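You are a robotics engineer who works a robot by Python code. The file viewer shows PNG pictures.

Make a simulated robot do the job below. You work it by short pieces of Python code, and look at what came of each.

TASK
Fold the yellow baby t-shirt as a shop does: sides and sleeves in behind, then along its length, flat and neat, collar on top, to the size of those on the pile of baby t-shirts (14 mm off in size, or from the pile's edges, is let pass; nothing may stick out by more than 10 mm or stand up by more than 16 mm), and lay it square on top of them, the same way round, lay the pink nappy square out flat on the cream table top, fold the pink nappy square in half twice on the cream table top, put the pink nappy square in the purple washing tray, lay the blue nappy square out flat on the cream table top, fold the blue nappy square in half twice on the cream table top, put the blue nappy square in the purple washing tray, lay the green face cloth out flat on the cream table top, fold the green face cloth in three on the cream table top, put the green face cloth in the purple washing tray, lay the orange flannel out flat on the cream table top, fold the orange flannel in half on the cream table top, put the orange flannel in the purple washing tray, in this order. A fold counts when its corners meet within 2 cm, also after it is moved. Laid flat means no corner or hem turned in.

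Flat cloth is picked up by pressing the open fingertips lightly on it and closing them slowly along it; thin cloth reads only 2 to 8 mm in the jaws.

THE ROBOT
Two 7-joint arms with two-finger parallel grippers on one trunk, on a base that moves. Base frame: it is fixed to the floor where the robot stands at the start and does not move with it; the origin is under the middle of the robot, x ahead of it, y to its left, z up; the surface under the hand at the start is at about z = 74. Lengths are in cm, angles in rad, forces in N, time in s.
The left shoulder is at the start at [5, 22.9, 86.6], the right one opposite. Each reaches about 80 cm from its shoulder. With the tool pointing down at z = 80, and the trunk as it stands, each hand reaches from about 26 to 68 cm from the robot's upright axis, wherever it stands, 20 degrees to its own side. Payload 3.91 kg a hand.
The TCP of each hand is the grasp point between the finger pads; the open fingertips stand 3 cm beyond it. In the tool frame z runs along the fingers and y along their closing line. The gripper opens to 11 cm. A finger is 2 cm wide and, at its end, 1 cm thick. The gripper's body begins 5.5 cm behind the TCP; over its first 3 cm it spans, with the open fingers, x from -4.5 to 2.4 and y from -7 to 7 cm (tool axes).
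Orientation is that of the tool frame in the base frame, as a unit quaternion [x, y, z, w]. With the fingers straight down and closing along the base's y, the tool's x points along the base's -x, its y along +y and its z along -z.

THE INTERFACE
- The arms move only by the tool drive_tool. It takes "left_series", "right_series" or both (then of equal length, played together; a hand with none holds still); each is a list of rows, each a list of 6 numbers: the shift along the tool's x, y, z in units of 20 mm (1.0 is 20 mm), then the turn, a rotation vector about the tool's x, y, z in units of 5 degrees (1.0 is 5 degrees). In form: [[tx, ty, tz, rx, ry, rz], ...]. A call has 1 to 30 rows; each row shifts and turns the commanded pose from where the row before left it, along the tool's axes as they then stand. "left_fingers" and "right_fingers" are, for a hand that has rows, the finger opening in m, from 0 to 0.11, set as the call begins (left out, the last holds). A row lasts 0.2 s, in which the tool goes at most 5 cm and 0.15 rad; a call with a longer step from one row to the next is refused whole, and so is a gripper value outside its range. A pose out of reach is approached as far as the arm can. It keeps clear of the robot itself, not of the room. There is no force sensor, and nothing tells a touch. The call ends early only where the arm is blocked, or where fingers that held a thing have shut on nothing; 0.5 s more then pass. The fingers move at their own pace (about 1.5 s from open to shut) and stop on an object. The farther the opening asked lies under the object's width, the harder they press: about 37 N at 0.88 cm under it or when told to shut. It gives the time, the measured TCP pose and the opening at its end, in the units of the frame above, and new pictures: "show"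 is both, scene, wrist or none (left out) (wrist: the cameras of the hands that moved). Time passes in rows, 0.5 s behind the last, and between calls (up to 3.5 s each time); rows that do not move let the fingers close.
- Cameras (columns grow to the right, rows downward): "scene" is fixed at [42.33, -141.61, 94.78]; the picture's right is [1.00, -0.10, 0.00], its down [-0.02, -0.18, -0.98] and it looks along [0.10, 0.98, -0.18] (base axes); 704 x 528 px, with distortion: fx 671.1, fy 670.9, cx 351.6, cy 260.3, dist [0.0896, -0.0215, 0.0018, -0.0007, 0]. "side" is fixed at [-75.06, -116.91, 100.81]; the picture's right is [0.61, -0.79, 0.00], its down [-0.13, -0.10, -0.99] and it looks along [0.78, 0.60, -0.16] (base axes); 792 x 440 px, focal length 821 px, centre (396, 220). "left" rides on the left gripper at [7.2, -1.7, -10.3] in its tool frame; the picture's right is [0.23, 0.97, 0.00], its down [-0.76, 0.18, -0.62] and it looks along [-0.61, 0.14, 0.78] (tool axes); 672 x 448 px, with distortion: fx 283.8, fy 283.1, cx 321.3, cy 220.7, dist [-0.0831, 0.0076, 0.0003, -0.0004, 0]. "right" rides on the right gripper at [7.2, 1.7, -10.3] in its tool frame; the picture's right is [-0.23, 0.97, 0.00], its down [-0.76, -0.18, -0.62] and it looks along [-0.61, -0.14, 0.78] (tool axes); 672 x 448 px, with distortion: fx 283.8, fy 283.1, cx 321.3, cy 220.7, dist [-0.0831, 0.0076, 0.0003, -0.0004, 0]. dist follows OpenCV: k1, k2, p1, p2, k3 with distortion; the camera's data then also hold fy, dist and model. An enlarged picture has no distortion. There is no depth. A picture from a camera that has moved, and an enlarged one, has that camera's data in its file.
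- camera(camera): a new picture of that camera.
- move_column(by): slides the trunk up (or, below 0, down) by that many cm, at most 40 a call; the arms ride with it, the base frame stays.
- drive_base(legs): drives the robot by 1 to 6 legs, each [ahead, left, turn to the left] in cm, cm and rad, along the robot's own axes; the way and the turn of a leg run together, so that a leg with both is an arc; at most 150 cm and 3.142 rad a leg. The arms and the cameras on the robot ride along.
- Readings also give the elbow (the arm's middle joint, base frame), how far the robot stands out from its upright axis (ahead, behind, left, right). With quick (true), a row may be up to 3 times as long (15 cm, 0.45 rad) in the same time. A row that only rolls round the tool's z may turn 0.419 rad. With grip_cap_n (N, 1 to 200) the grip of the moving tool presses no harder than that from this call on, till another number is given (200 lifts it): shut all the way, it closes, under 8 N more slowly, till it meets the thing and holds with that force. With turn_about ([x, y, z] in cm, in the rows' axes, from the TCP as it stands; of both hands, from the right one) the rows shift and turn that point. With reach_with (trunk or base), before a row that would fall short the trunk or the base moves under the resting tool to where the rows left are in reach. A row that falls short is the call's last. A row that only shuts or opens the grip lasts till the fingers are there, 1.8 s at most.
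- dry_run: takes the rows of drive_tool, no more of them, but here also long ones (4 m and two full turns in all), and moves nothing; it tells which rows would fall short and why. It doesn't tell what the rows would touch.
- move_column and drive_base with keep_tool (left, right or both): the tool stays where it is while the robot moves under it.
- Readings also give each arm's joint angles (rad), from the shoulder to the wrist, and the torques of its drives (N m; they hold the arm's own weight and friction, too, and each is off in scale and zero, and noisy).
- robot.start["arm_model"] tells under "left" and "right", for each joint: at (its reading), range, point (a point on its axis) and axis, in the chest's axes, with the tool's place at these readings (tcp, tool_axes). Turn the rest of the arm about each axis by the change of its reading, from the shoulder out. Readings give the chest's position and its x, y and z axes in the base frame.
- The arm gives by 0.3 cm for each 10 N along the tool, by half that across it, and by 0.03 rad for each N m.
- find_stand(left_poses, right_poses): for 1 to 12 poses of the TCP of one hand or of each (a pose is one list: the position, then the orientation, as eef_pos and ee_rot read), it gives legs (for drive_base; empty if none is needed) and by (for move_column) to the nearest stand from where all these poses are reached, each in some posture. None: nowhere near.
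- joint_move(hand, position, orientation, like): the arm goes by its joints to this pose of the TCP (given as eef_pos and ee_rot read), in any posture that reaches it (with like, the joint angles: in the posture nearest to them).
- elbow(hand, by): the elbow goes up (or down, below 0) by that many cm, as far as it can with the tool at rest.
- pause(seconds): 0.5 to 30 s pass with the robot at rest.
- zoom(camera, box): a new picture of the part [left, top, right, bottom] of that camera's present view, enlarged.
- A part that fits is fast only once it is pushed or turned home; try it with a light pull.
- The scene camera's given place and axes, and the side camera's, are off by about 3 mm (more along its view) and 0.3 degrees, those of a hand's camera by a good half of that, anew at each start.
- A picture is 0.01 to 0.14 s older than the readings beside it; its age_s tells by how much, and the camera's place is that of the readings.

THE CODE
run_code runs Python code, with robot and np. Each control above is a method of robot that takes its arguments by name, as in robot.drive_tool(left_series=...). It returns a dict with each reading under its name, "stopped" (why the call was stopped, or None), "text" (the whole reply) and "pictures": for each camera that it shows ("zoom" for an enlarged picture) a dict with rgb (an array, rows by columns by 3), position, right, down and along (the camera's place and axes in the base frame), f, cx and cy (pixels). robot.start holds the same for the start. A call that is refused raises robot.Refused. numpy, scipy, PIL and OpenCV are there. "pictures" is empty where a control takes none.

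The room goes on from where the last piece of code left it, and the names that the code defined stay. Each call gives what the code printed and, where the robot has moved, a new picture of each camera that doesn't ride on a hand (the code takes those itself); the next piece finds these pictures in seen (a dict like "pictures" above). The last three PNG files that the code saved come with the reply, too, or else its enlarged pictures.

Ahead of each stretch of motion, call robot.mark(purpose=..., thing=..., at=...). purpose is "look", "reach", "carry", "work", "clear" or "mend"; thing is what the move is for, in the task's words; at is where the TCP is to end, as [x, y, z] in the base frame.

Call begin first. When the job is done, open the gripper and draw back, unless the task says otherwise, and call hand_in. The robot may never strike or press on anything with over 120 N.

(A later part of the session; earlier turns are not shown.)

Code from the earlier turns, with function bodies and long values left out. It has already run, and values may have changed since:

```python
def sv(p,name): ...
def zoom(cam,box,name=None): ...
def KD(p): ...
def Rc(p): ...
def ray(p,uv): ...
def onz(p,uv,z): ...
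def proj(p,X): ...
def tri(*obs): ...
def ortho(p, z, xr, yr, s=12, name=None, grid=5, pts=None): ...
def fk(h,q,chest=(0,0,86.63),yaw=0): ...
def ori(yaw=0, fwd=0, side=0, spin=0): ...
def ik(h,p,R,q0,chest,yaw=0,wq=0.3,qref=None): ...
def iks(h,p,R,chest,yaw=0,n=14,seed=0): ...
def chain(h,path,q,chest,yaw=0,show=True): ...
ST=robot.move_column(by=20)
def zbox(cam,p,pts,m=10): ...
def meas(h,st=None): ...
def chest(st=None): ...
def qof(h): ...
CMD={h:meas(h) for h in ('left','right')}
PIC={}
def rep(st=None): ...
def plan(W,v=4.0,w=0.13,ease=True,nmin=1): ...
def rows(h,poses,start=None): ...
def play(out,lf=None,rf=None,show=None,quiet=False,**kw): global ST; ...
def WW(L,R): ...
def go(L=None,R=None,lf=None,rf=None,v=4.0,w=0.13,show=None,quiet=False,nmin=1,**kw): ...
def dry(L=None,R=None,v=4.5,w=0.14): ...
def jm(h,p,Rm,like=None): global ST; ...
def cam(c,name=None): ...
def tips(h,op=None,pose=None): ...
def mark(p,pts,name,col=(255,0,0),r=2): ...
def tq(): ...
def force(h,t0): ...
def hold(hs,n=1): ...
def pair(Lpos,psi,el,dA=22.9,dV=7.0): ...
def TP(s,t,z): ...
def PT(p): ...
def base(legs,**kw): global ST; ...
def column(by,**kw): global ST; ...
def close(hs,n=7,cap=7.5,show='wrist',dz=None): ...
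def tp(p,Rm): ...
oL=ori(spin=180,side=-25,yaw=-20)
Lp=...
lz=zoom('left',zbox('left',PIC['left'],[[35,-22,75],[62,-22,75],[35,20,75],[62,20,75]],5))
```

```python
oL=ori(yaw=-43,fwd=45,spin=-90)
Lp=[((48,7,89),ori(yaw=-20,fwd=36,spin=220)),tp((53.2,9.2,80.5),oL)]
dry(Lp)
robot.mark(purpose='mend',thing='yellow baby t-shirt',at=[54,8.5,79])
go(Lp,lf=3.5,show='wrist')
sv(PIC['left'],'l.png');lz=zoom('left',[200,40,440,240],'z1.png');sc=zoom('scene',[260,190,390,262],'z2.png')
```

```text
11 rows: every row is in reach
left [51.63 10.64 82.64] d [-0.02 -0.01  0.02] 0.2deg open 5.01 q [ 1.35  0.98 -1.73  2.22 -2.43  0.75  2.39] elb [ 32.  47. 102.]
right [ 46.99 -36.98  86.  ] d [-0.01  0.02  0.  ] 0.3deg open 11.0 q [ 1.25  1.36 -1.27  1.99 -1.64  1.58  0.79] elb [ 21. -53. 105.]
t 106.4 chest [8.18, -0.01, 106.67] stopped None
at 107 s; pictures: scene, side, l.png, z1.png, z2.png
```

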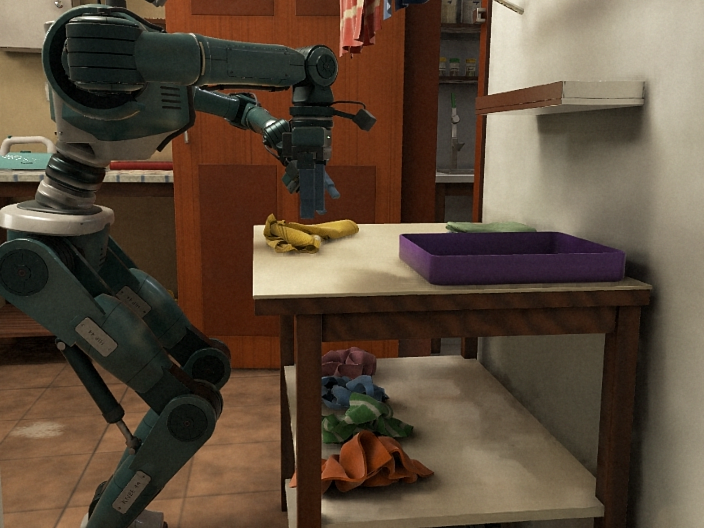

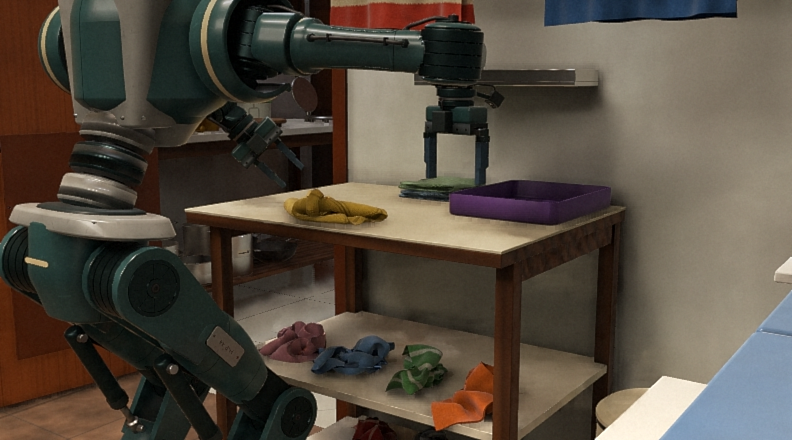

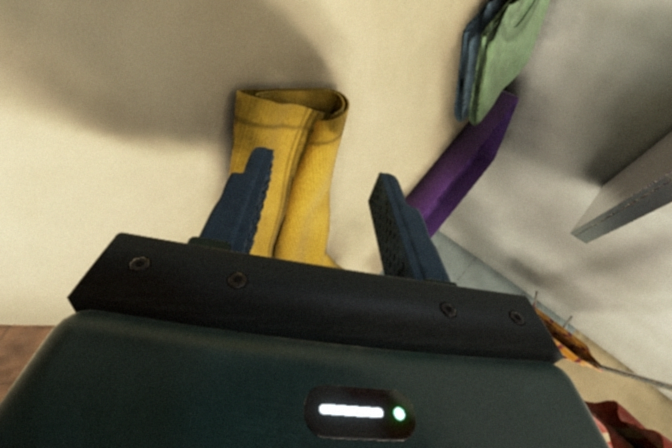

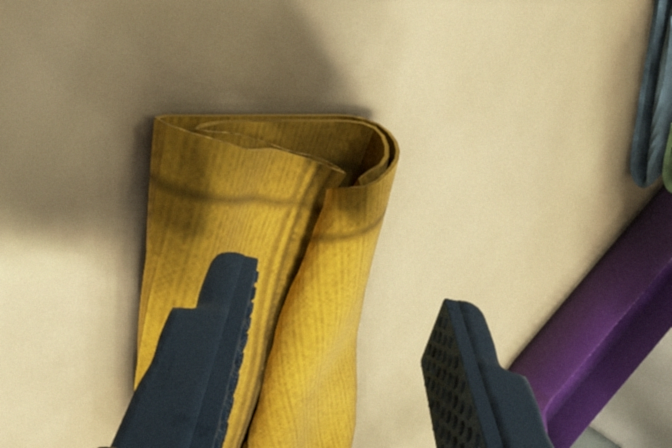

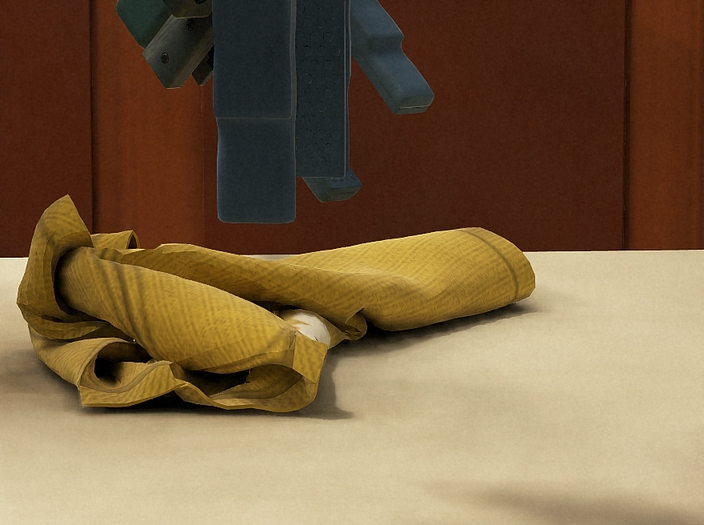

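```python
def campos(h,p,Rm): return np.array(p)+Rm@np.array([7.2,-1.7 if h=='left' else 1.7,-10.3])
def tri2(*rays):
    A=np.zeros((3,3));b=np.zeros(3);Ms=[]
    for o,d in rays:
        o=np.array(o,float);d=np.array(d,float);d/=np.linalg.norm(d);M=np.eye(3)-np.outer(d,d);A+=M;b+=M@o;Ms.append((o,M))
    X=np.linalg.solve(A,b);return X.round(2),[round(float(np.linalg.norm(M@(X-o))),2) for o,M in Ms]
c0=campos('left',(43.94,-0.94,97.03),ori(spin=165,fwd=28))
def rr(p,uv): return (p['position'],ray(p,uv)[0])
print('far flap corner',tri2((c0,np.array([56.7,8.3,76])-c0),rr(lz,(328,188))))
print('stitch at edge',tri2((c0,np.array([55.1,7.3,76])-c0),rr(lz,(313,235))))
print('near crease corner',tri2((c0,np.array([53.4,11.8,76])-c0),rr(lz,(154,118))))
print('far loop',tri2((c0,np.array([59.2,6.6,76])-c0),rr(lz,(398,150))))
print(robot.pause(seconds=0.5)['left_opening'])
```

```text
far flap corner (array([56.32,  8.07, 76.7 ]), [0.14, 0.14])
stitch at edge (array([54.97,  7.14, 76.65]), [0.05, 0.05])
near crease corner (array([53.68, 12.29, 74.74]), [0.01, 0.01])
far loop (array([59.09,  6.52, 76.4 ]), [0.05, 0.05])
3.47
at 107 s; pictures: scene, side
```

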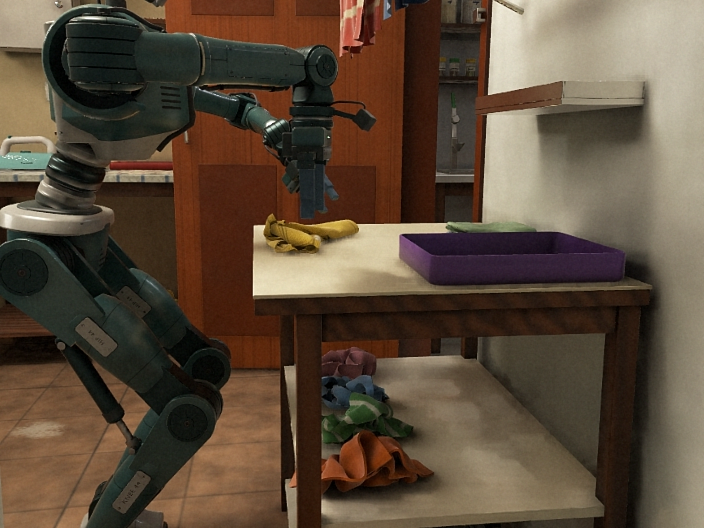

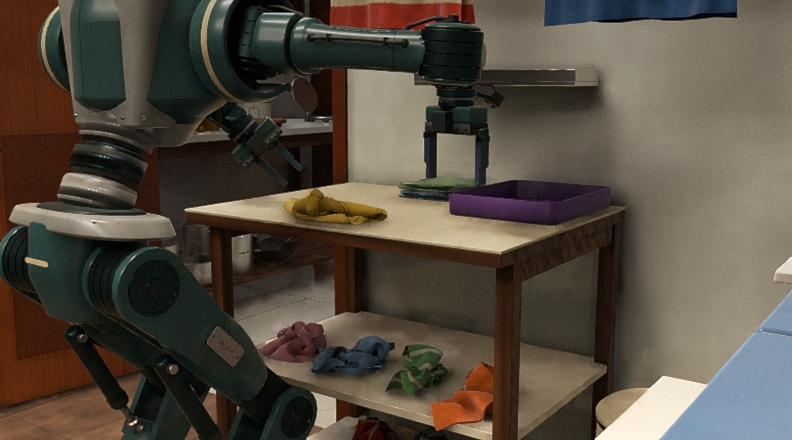

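```python
def lowtip(P,Rm,w):
    y=Rm[:,1]; y=y if y[2]>0 else -y
    return tp(np.array(P,float)+y*w/2,Rm)
oL=ori(yaw=-50,fwd=45,spin=-90); hh=np.array([0.643,-0.766,0]); E=np.array([54.6,6.9,0])
go([lowtip(E-1.2*hh+[0,0,77.8],oL,3.5),lowtip(E-1.0*hh+[0,0,76.0],oL,3.5),lowtip(E+1.1*hh+[0,0,75.9],oL,3.5)],v=[1.5,0.8,0.7],show='wrist')
lz=zoom('left',[220,80,440,250],'z1.png');sc=zoom('scene',[260,190,390,262],'z2.png')
```

```text
left [54.78  6.72 79.29] d [ 0.04 -0.01  0.03] 0.2deg open 3.47 q [ 1.34  0.8  -1.77  2.   -2.36  0.62  2.24] elb [ 35.  44. 101.]
right [ 46.98 -36.97  86.01] d [-0.02  0.03  0.01] 0.3deg open 11.0 q [ 1.25  1.36 -1.27  1.99 -1.64  1.58  0.79] elb [ 21. -53. 105.]
t 109.5 chest [8.14, 0.01, 106.76] stopped None
at 109 s; pictures: scene, side, z1.png, z2.png
```

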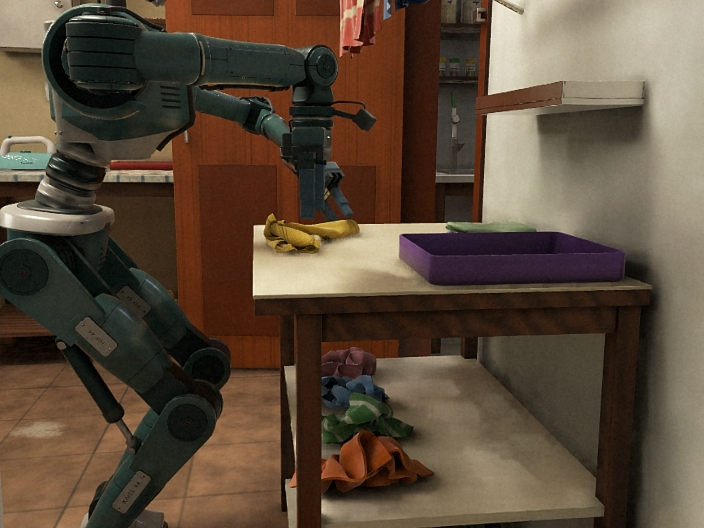

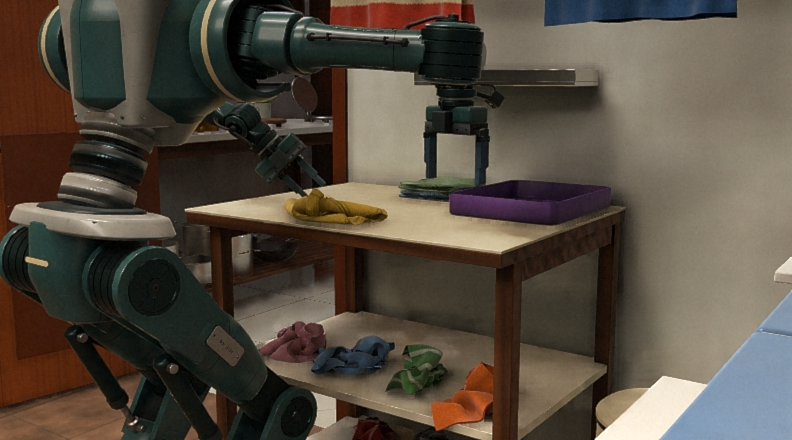

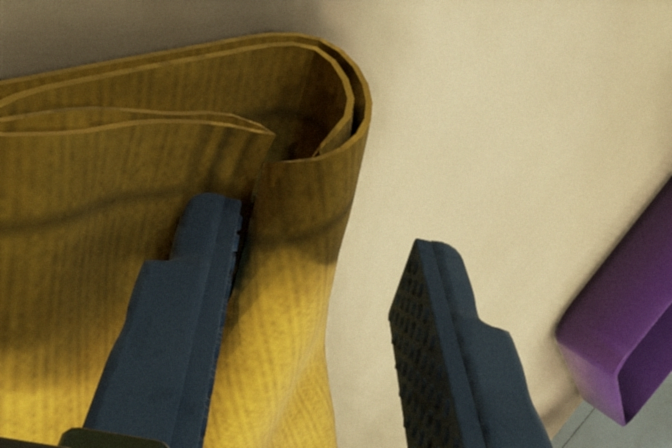

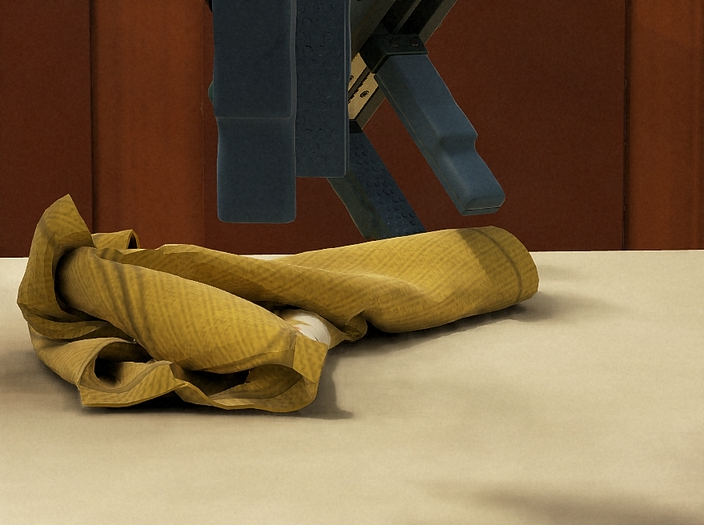

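```python
def close(hs,cap=20,show='wrist',d=None,quiet=False):
    w=max(ST[h+'_opening'] for h in hs); rate=1.45 if cap<8 else (2.1 if cap<100 else 6.5)
    n=int(np.clip(np.ceil(((w-0.2)/rate-0.15)/0.2),2,30)); out={}
    for h in hs:
        p,Rm=CMD[h]; dd=np.array((d or {}).get(h,(0,0,0)),float)
        out[h]=[(p+dd*min(1,(i+1)/max(1,n-1)),Rm) for i in range(n)]
    play(out,lf=0 if 'left' in hs else None,rf=0 if 'right' in hs else None,show=show,grip_cap_n=cap,quiet=quiet)
go([(CMD['left'][0]+0.5*oL[:,2],oL)],v=0.6,quiet=True)
close(['left'])
lz=zoom('left',[220,80,440,250],'z1.png');sc=zoom('scene',[260,190,390,262],'z2.png')
```

```text
left [54.96  6.43 78.97] d [-0.01 -0.03  0.06] 0.3deg open 0.42 q [ 1.33  0.79 -1.77  1.99 -2.36  0.62  2.25] elb [ 36.  44. 101.]
right [ 46.98 -36.97  86.01] d [-0.02  0.03  0.01] 0.3deg open 11.0 q [ 1.25  1.36 -1.27  1.99 -1.64  1.58  0.79] elb [ 21. -53. 105.]
t 113.1 chest [8.15, 0.01, 106.76] stopped None
at 113 s; pictures: scene, side, z1.png, z2.png
```

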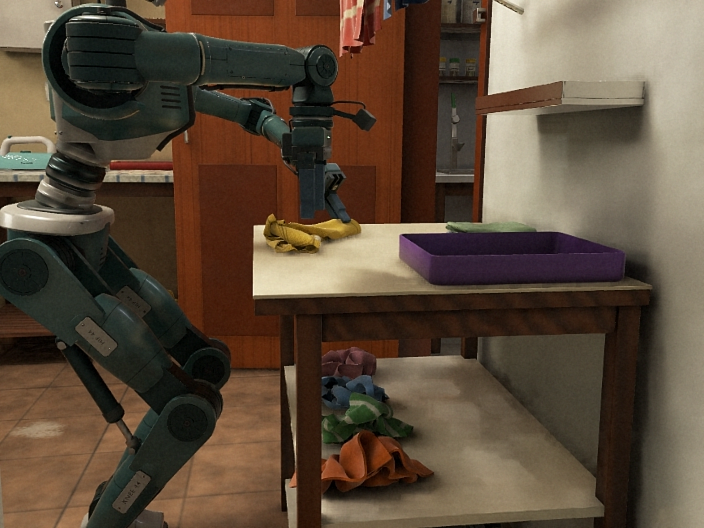

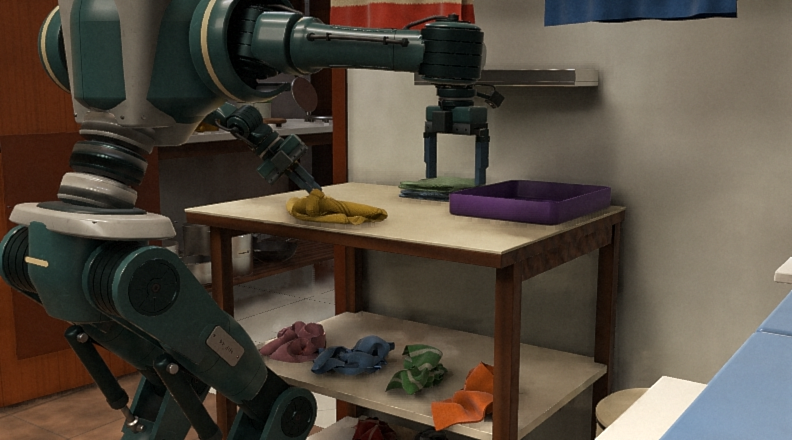

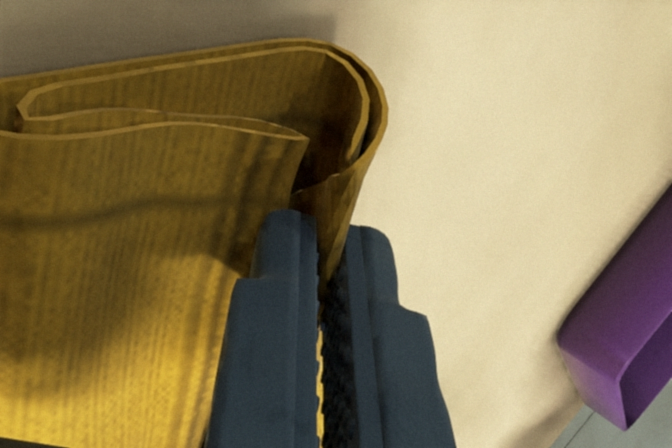

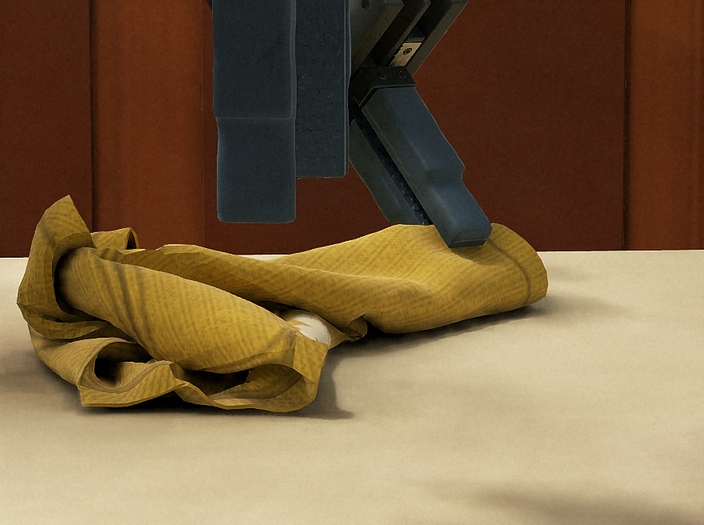

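```python
Lp=[tp((54.5,7,84),ori(yaw=-40,fwd=36,spin=-92)),tp((47,11,97),ori(yaw=-25,fwd=20,spin=-95)),tp((40,14,112),ori(yaw=-15,fwd=8,spin=-95))]
dry(Lp)
robot.mark(purpose='mend',thing='yellow baby t-shirt',at=[32,14,115])
go(Lp,v=[2,3,3])
base([[-8,0,0]])
sd=zoom('side',[120,0,400,240],'z1.png');sc=zoom('scene',[130,0,400,260],'z2.png');cam('left','l.png');
```

```text
10 rows: every row is in reach
left [ 39.53  14.14 114.96] d [-0.07  0.03 -0.01] 0.3deg open 0.42 q [ 2.36  0.74 -1.49  1.98 -0.9   1.79  2.57] elb [ 30.  42. 124.]
right [ 46.99 -36.97  86.  ] d [-0.01  0.03  0.  ] 0.3deg open 11.0 q [ 1.3   1.36 -1.32  1.99 -1.63  1.57  0.79] elb [ 21. -53. 105.]
t 116.7 chest [8.15, 0.01, 106.74] stopped None
[0.22, -0.1, -0.002] [48.0, 30.0, 48.0, 59.0]
left [ 31.63  14.16 114.99] d [0. 0. 0.] 0.0deg open 0.42 q [ 2.35  0.74 -1.49  1.98 -0.9   1.79  2.57] elb [ 22.  42. 124.]
right [ 39.04 -36.95  86.02] d [0. 0. 0.] 0.0deg open 11.0 q [ 1.3   1.36 -1.32  1.99 -1.63  1.58  0.79] elb [ 13. -53. 105.]
t 118.2 chest [0.24, 0.0, 106.75] stopped None
at 119 s; pictures: scene, side, z1.png, z2.png, l.png
```

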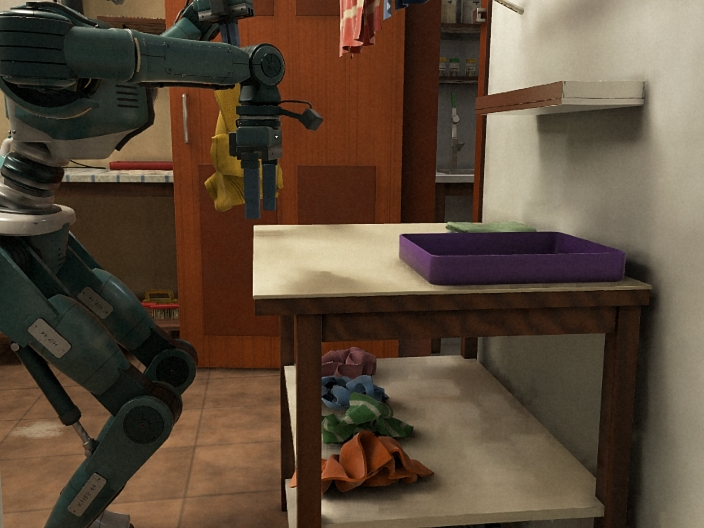

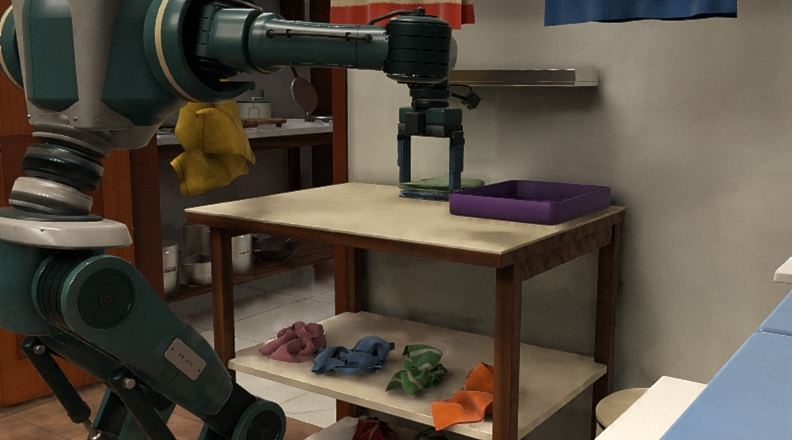

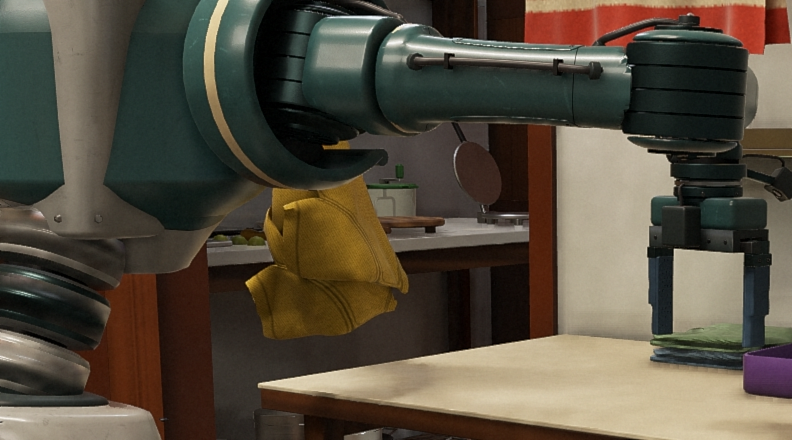

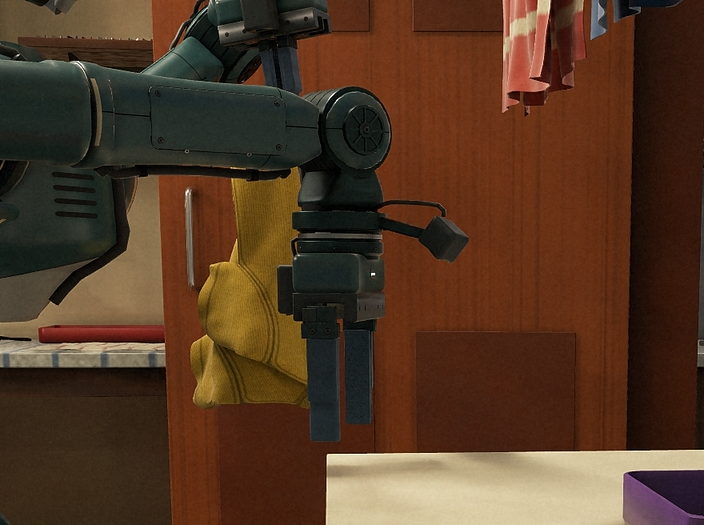

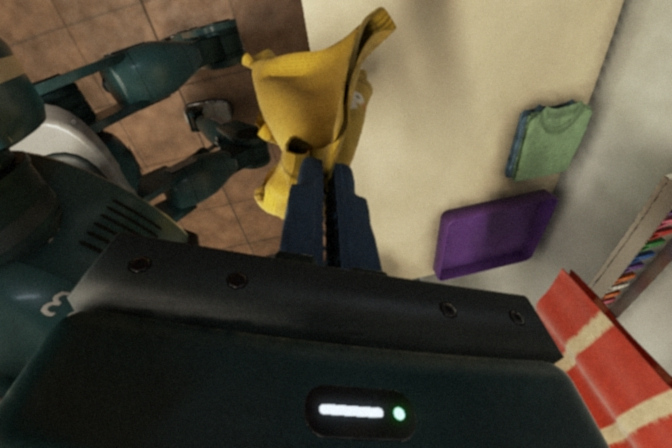

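```python
print(tri((sd,(286,207)),(sc,(212,265))),tri((sd,(247,283)),(sc,(192,350))),tri((sd,(265,333)),(sc,(196,403))))
sd2=zoom('side',[155,95,287,205],'z1.png');sc2=zoom('scene',[185,100,302,220],'z2.png');lz=zoom('left',[220,0,420,230],'z3.png')
```

```text
(array([24.2 ,  4.36, 95.91]), [0.35, 0.35]) (array([21.4 ,  7.5 , 87.68]), [0.26, 0.26]) (array([21.87,  5.56, 82.46]), [0.49, 0.49])
at 124 s; pictures: z1.png, z2.png, z3.png
```

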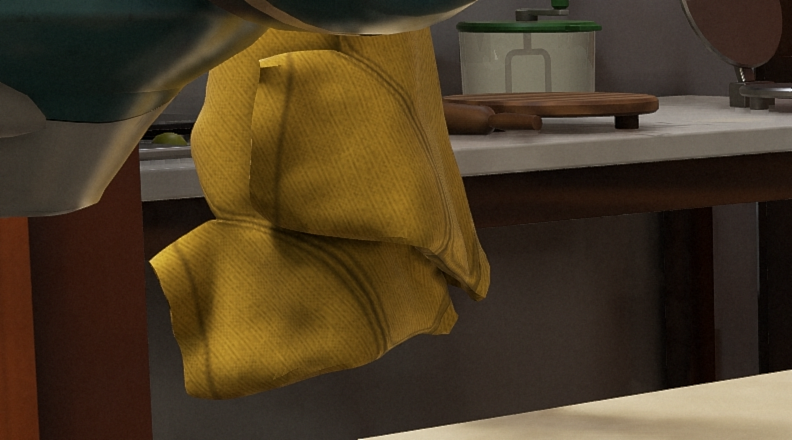

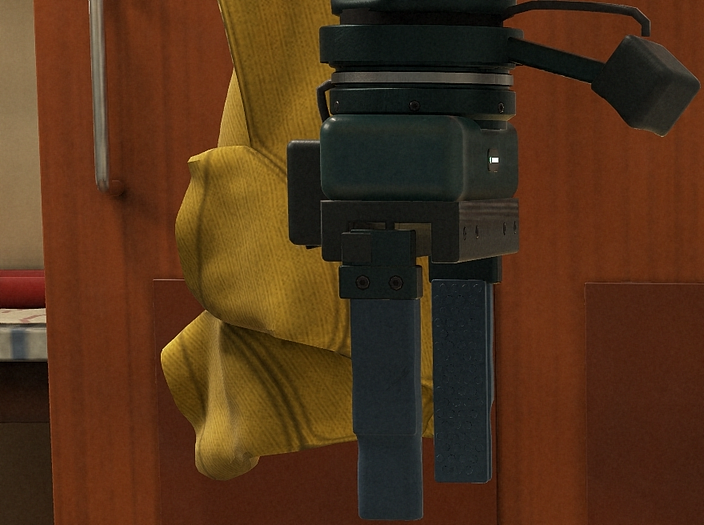

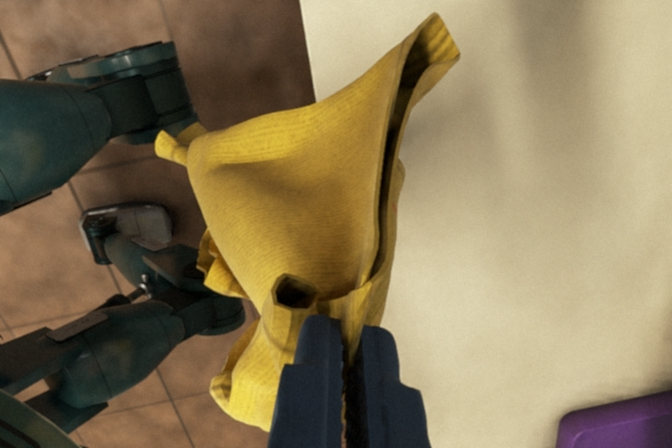

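```python
C,yw=chest()
oL=ori(spin=300,fwd=4); oR=ori(yaw=30,fwd=72,spin=180)
chain('left',[((44,22,115),oL)],qof('left'),C); chain('right',[tp((40,2,92),oR)],qof('right'),C)
Lp=[((38,18,115),ori(spin=275,fwd=6)),((44,22,115),oL)];Rp=[((38,-20,90),ori(yaw=15,fwd=36,spin=175)),tp((39,1,92),oR)]
dry(Lp,Rp);
```

```text
[ 44  22 115] [ 2.58  0.66 -2.14  1.55 -0.87  1.68  2.82] err 0.0 0.0 elb [ 20.  40. 128.]
[38.  1. 93.] [ 2.5  -0.35 -2.46  2.48 -2.84  1.33  2.98] err 1.0 2.3 elb [ 24. -11. 129.]
12 rows: right hand would fall short: row 6, 7, 8, 9, 10, 11 (row 6: joint 4 at its end (1 is at the shoulder); short by 1.0 cm and 0.035 rad; the last pose is in reach with the trunk moved by 5.0 cm; with reach_with the robot looks for a place from which the rows are in reach)
at 124 s; pictures: scene, side
```

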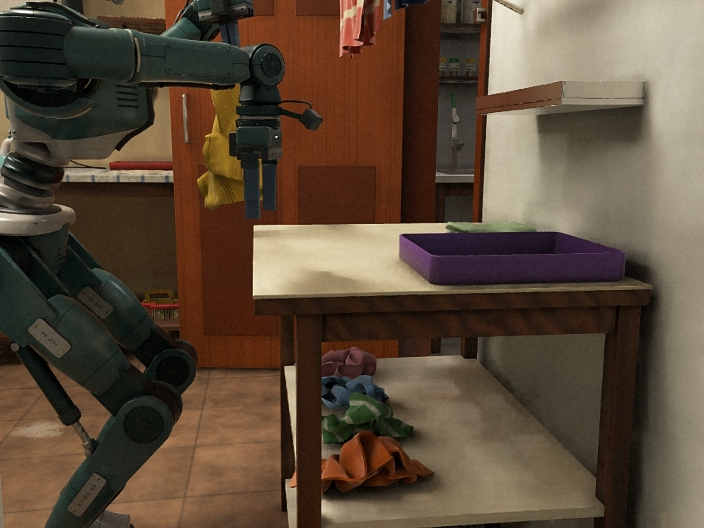

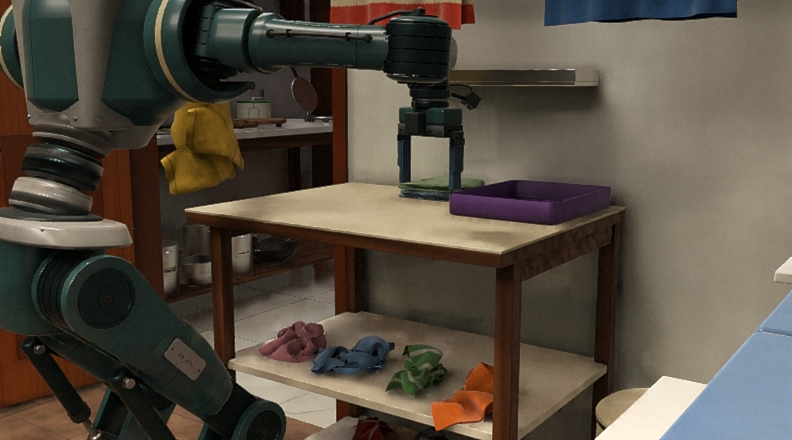

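```python
oL=ori(spin=303,fwd=4); oR=ori(yaw=33,fwd=68,spin=180)
Lp=[((42,19,115),ori(spin=277,fwd=6)),((51,22,114),oL)];Rp=[((45,-19,88),ori(yaw=16,fwd=34,spin=175)),tp((46.5,3,91),oR)]
chain('right',Rp,qof('right'),C)
dry(Lp,Rp)
```

```text
[ 45 -19  88] [ 1.31  1.06 -1.39  2.26 -2.18  1.26  1.06] err 0.0 0.0 elb [ 22. -49. 103.]
[44.  1. 92.] [ 1.4   0.58 -1.6   2.26 -2.84  1.15  1.37] err 1.4 3.5 elb [ 32. -38. 102.]
11 rows: right hand would fall short: row 10, 11 (row 10: joint 5 at its end (1 is at the shoulder); short by 1.5 cm and 0.052 rad; another posture of the arm reaches the last pose; with reach_with the robot looks for a place from which the rows are in reach)
at 124 s; pictures: scene, side
```

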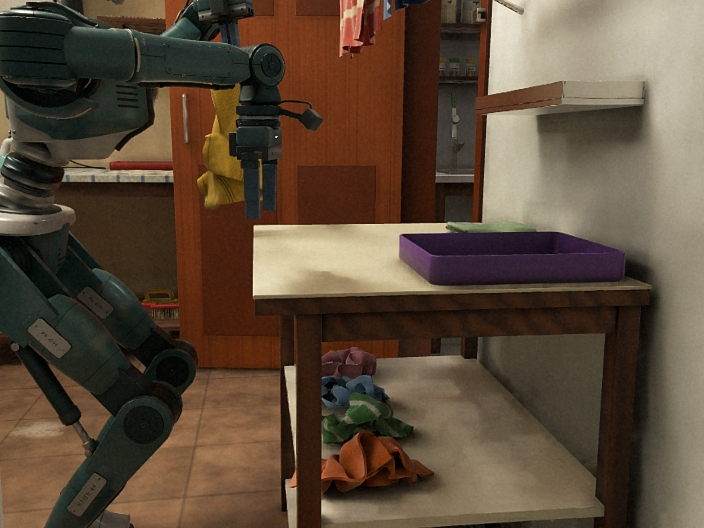

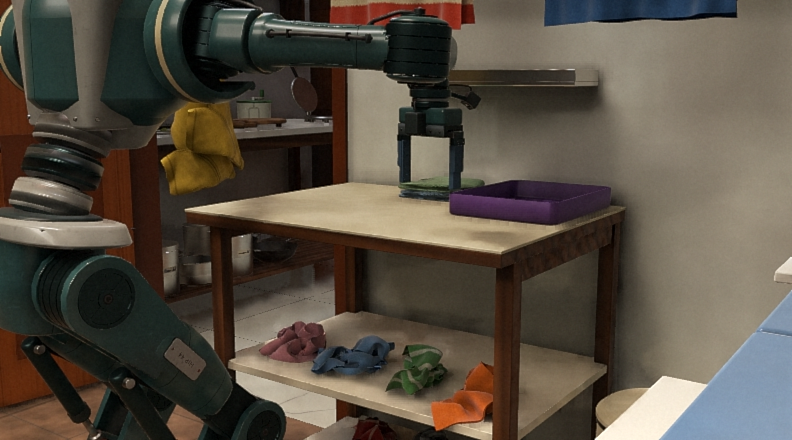

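```python
def okdry(L=None,R=None):
    out=plan(WW(L,R),4.5,0.14); N=len(next(iter(out.values())))
    idx=np.unique(np.linspace(0,N-1,min(N,30)).round().astype(int))
    t=robot.dry_run(**{h+'_series':rows(h,[out[h][i] for i in idx]) for h in out})['text']
    if not t.startswith('every row'): print(t)
    return t.startswith('every row')
oR=ori(yaw=42,fwd=52,spin=180)
Rp=[((45,-19,88),ori(yaw=20,fwd=26,spin=175)),tp((48,3,92),oR)]
chain('right',Rp+[tp((54,11,90),oR)],qof('right'),C)
if okdry(Lp,Rp):
    robot.mark(purpose='mend',thing='yellow baby t-shirt',at=[48,3,93])
    go(Lp,Rp,v=2.5,w=0.09,rf=6,grip_cap_n=200)
```

```text
[ 45 -19  88] [ 1.37  1.02 -1.4   2.17 -1.99  1.31  0.91] err 0.0 0.0 elb [ 23. -48. 104.]
[46.  1. 94.] [ 1.43  0.59 -1.47  2.13 -2.36  1.05  0.97] err 0.0 0.0 elb [ 32. -38. 103.]
[52.  9. 92.] [ 1.53  0.3  -1.63  1.74 -2.35  0.89  1.01] err 0.0 0.0 elb [ 35. -30. 106.]
left [ 51.01  22.   113.95] d [ 0.01  0.   -0.05] 0.4deg open 0.39 q [ 2.29  0.58 -1.9   1.27 -1.08  1.78  2.8 ] elb [ 26.  38. 124.]
right [46.25  1.43 93.8 ] d [ 0.01  0.01 -0.05] 0.3deg open 5.99 q [ 1.31  0.56 -1.34  2.13 -2.38  1.13  0.88] elb [ 32. -38. 100.]
t 128.6 chest [0.23, 0.0, 106.8] stopped None
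at 129 s; pictures: scene, side
```

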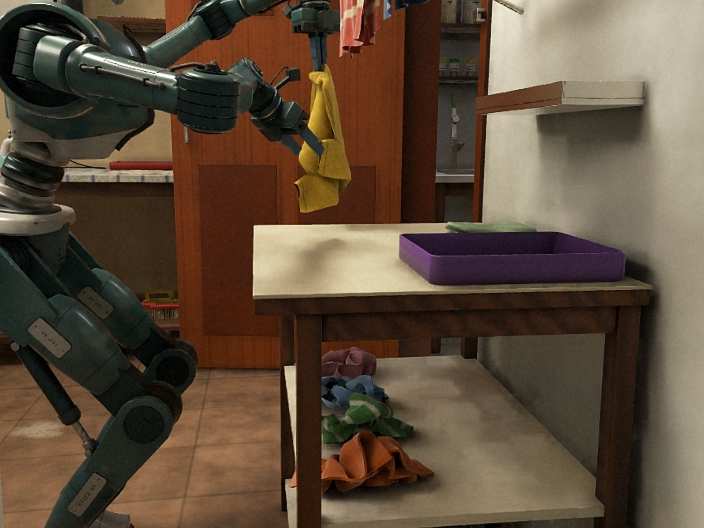

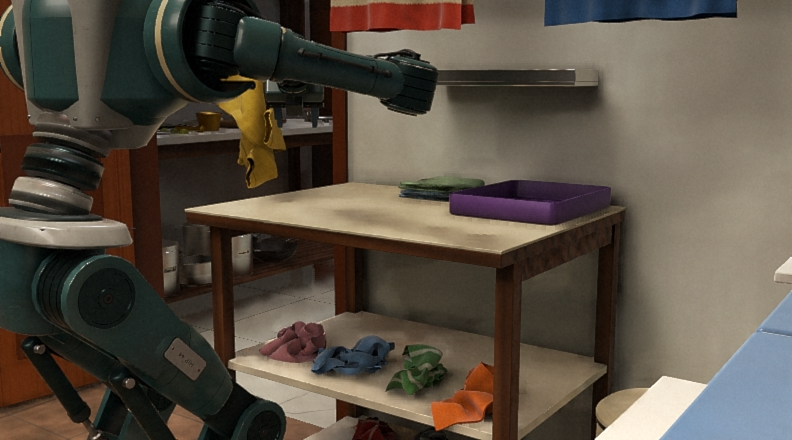

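```python
ST=robot.pause(seconds=2)
cam('right','r.png');sd=zoom('side',[200,85,332,200],'z1.png');sc=zoom('scene',[265,105,382,220],'z2.png')
```

```text
at 133 s; pictures: scene, side, r.png, z1.png, z2.png
```

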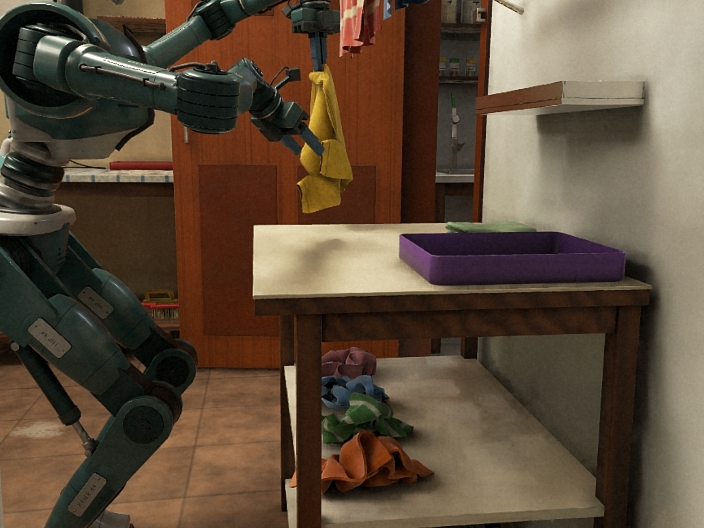

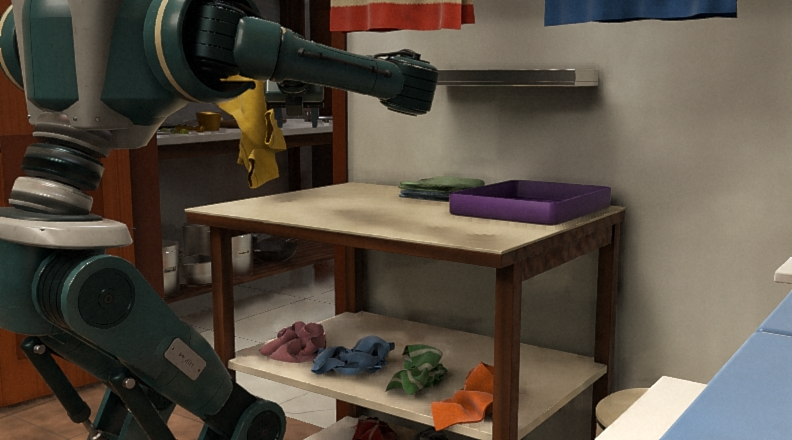

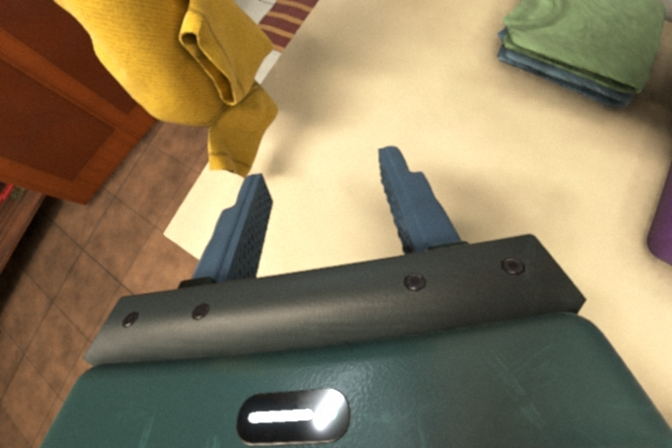

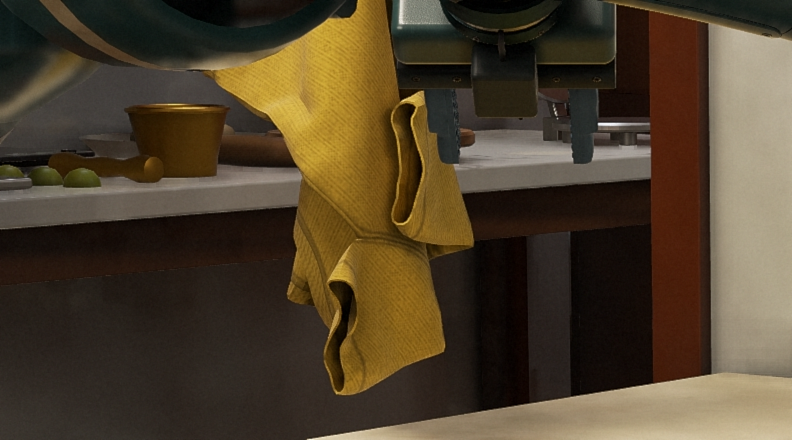

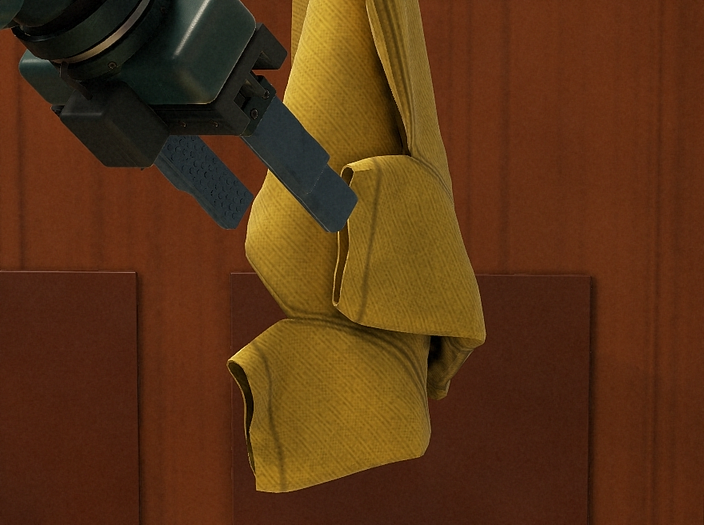

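```python
Rr=PIC['right']
print('top',tri((sd,(410,100)),(sc,(347,167)),(Rr,(190,14))),tri((sd,(410,100)),(sc,(347,167))))
print('bot',tri((sd,(402,224)),(sc,(336,308)),(Rr,(230,103))))
print('shoulder',tri((sd,(472,247)),(sc,(484,337)),(Rr,(272,48))))
print('low cuff',tri((sd,(331,284)),(sc,(230,360))),tri((sd,(340,393)),(sc,(257,490))))
cam('right','r.png');zoom('right',[130,0,330,180],'z1.png');
```

```text
top (array([51.45, 14.27, 94.74]), [0.25, 0.6, 0.51]) (array([51.03, 13.95, 94.66]), [0.35, 0.35])
bot (array([50.5 , 14.39, 87.68]), [0.32, 0.37, 0.06])
shoulder (array([57.92, 16.19, 85.87]), [0.26, 0.24, 0.24])
low cuff (array([45.08, 14.41, 84.85]), [0.11, 0.11]) (array([46.39, 15.35, 78.34]), [0.28, 0.28])
at 133 s; pictures: r.png, z1.png
```

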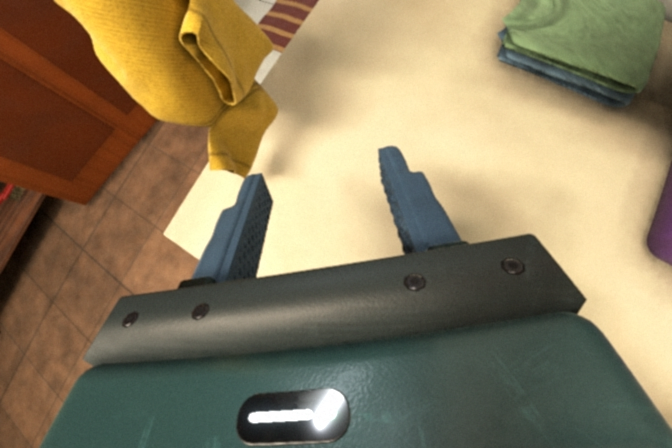

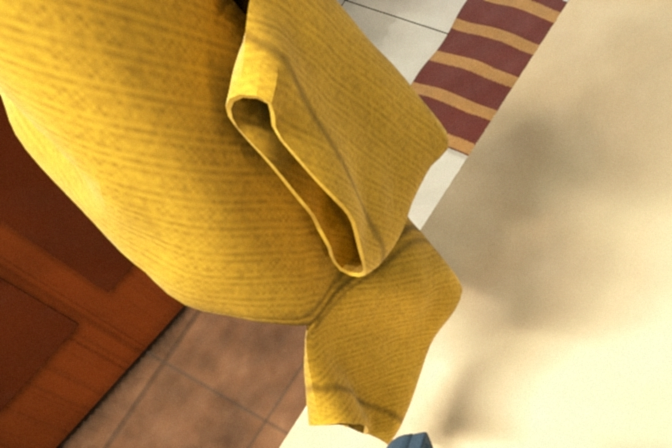

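```python
for yaw in (30,40,50):
    for f in (60,70,80,90):
        o=ori(yaw=yaw,fwd=f,spin=180); p,_=tp((52.8,15.2,89.5),o)
        q,e,a,pts=ik('right',p,o,qof('right'),C,wq=0.1)
        print(yaw,f,q.round(2),'%.1f %.1f'%(e,a),pts[3].round(),okdry(R=[tp((48.5,11,91),o),(p,o)]))
```

```text
30 60 [ 1.78  0.03 -1.98  1.73 -2.61  0.97  1.75] 0.0 0.0 [ 36. -22. 112.] True
30 70 [ 2.01 -0.17 -2.31  1.77 -2.84  0.97  2.33] 0.0 0.1 [ 33. -16. 118.] True
right hand would fall short: row 3, 4, 5, 6, 7 (row 3: joint 5 at its end (1 is at the shoulder); short by 0.7 cm and 0.052 rad; another posture of the arm reaches the last pose; with reach_with the robot looks for a place from which the rows are in reach)
30 80 [ 2.11 -0.38 -2.46  1.76 -2.84  1.11  2.63] 1.1 3.7 [ 30. -10. 120.] False
right hand would fall short: row 3, 4, 5, 6, 7, 8 (row 3: joint 5 at its end (1 is at the shoulder); short by 0.6 cm and 0.052 rad; another posture of the arm reaches the last pose; with reach_with the robot looks for a place from which the rows are in reach)
30 90 [ 0.06 -0.38 -0.47  1.71 -2.84  0.35 -0.59] 2.2 5.7 [  9. -11.  78.] False
40 60 [ 1.57  0.18 -1.77  1.74 -2.65  0.87  1.38] 0.0 0.0 [ 36. -26. 106.] True
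right hand would fall short: row 3, 4 (row 3: joint 5 at its end (1 is at the shoulder); short by 1.7 cm and 0.07 rad; another posture of the arm reaches the last pose; with reach_with the robot looks for a place from which the rows are in reach)
40 70 [ 1.38  0.23 -1.61  1.77 -2.84  0.88  1.28] 1.1 3.5 [ 35. -28. 101.] False
right hand would fall short: row 3, 4, 5, 6 (row 3: joint 5 at its end (1 is at the shoulder); short by 1.2 cm and 0.07 rad; another posture of the arm reaches the last pose; with reach_with the robot looks for a place from which the rows are in reach)
40 80 [ 0.18 -0.38 -0.43  1.76 -2.84  0.75 -0.51] 1.3 3.8 [ 12. -11.  79.] False
right hand would fall short: row 4, 5, 6, 7, 8 (row 4: joint 5 at its end (1 is at the shoulder); short by 1.6 cm and 0.122 rad; another posture of the arm reaches the last pose; with reach_with the robot looks for a place from which the rows are in reach)
40 90 [ 0.13 -0.35 -0.49  1.73 -2.84  0.51 -0.51] 0.0 0.1 [ 11. -11.  78.] False
50 60 [ 1.33  0.26 -1.5   1.72 -2.52  0.79  0.87] 0.0 0.0 [ 35. -29. 100.] True
50 70 [ 0.78  0.15 -0.99  1.76 -2.75  0.84  0.38] 0.0 0.0 [ 28. -26.  86.] True
50 80 [ 0.41 -0.08 -0.65  1.75 -2.74  0.74 -0.16] 0.0 0.0 [ 19. -19.  79.] True
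50 90 [ 0.31 -0.12 -0.59  1.7  -2.55  0.51 -0.45] 0.0 0.0 [ 16. -18.  78.] True
at 133 s; pictures: scene, side
```

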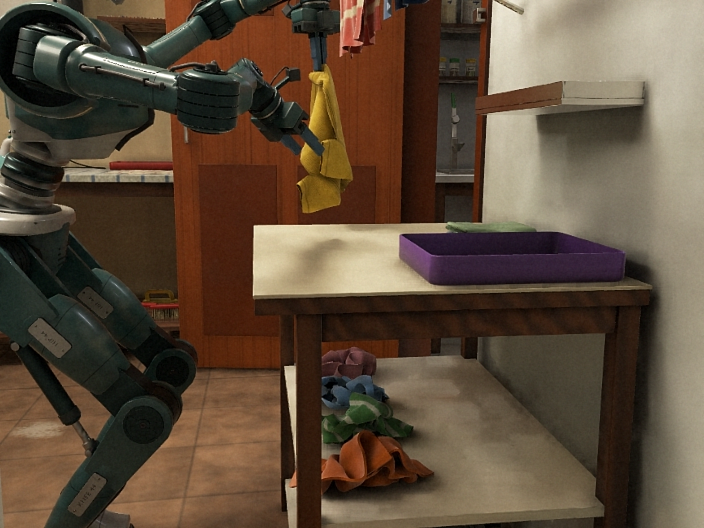

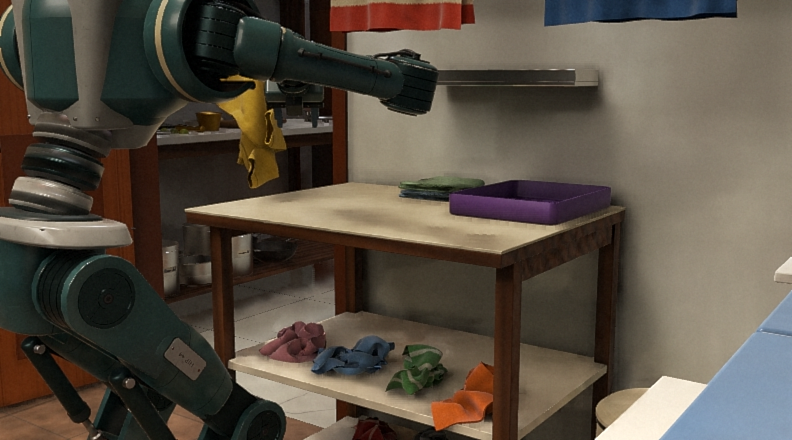

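```python
oR=ori(yaw=29,fwd=66,spin=180)
Rp=[tp((48,12.0,91.6),oR),tp((52.4,14.7,89.3),oR)]
if okdry(R=Rp):
    robot.mark(purpose='reach',thing='yellow baby t-shirt',at=[50,13.4,90.5])
    go(R=Rp,v=[2.5,1.5],w=0.08,rf=4.2,show='wrist')
    zoom('right',[200,40,440,240],'z1.png');sc=zoom('scene',[265,105,382,220],'z2.png')
```

```text
left [ 51.01  22.02 113.95] d [ 0.01  0.02 -0.05] 0.3deg open 0.39 q [ 2.29  0.58 -1.9   1.27 -1.08  1.78  2.8 ] elb [ 26.  38. 124.]
right [50.06 13.35 90.52] d [ 0.06 -0.02 -0.  ] 0.4deg open 4.17 q [ 1.56  0.1  -1.83  1.78 -2.85  1.12  1.66] elb [ 36. -24. 106.]
t 135.1 chest [0.23, 0.0, 106.75] stopped None
at 136 s; pictures: scene, side, z1.png, z2.png
```

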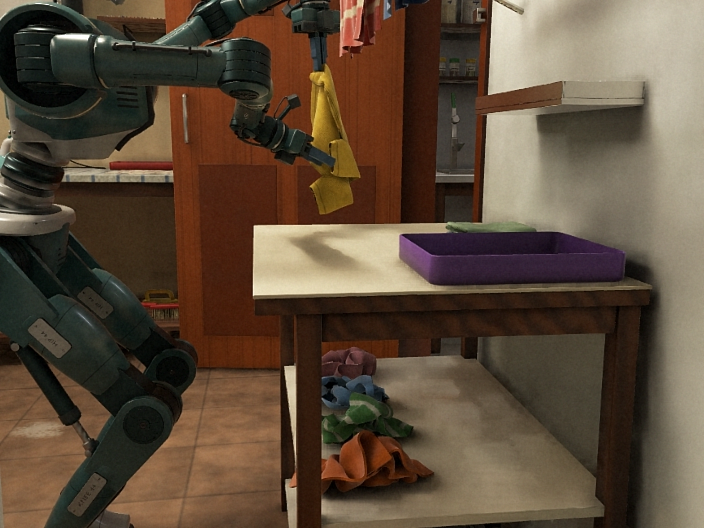

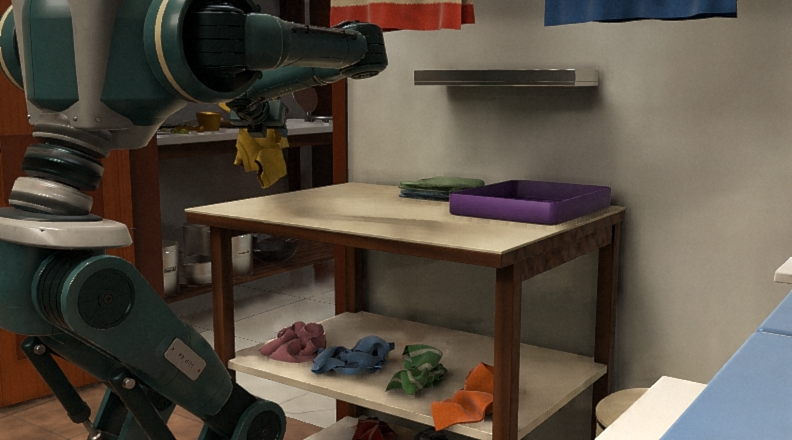

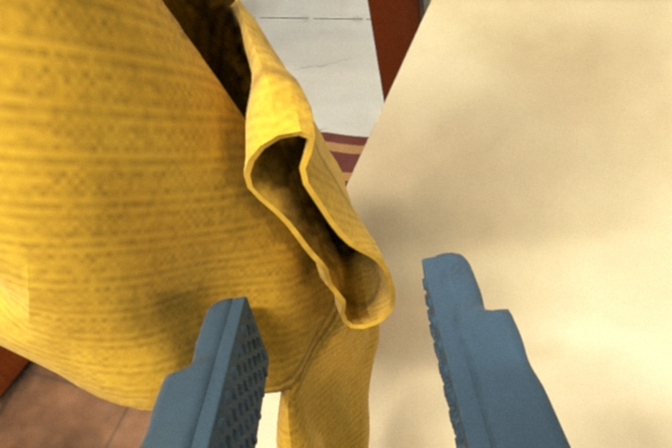

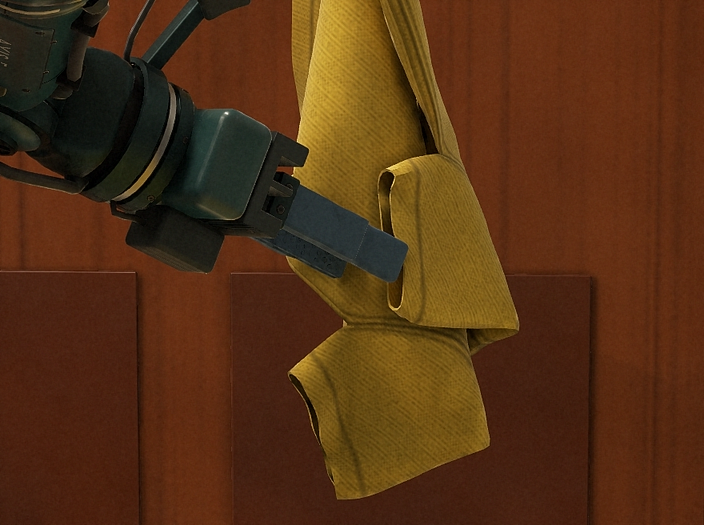

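```python
p=CMD['right'][0]; rt=np.array([np.sin(np.radians(29)),-np.cos(np.radians(29)),0])
play({'right':[(p+0.4*rt*min(1,i/2)+oR[:,2]*0.25*i,oR) for i in range(1,6)]},rf=2.7,show='wrist')
zoom('right',[200,40,440,240],'z1.png');sc=zoom('scene',[265,105,382,220],'z2.png')
```

```text
left [ 51.    22.   113.97] d [ 0.    0.   -0.03] 0.3deg open 0.39 q [ 2.29  0.58 -1.9   1.26 -1.08  1.78  2.8 ] elb [ 26.  38. 124.]
right [51.19 13.58 90.03] d [-0.01  0.    0.02] 0.4deg open 2.69 q [ 1.57  0.09 -1.85  1.73 -2.85  1.07  1.67] elb [ 36. -24. 106.]
t 138.0 chest [0.23, 0.01, 106.7] stopped None
at 138 s; pictures: scene, side, z1.png, z2.png
```

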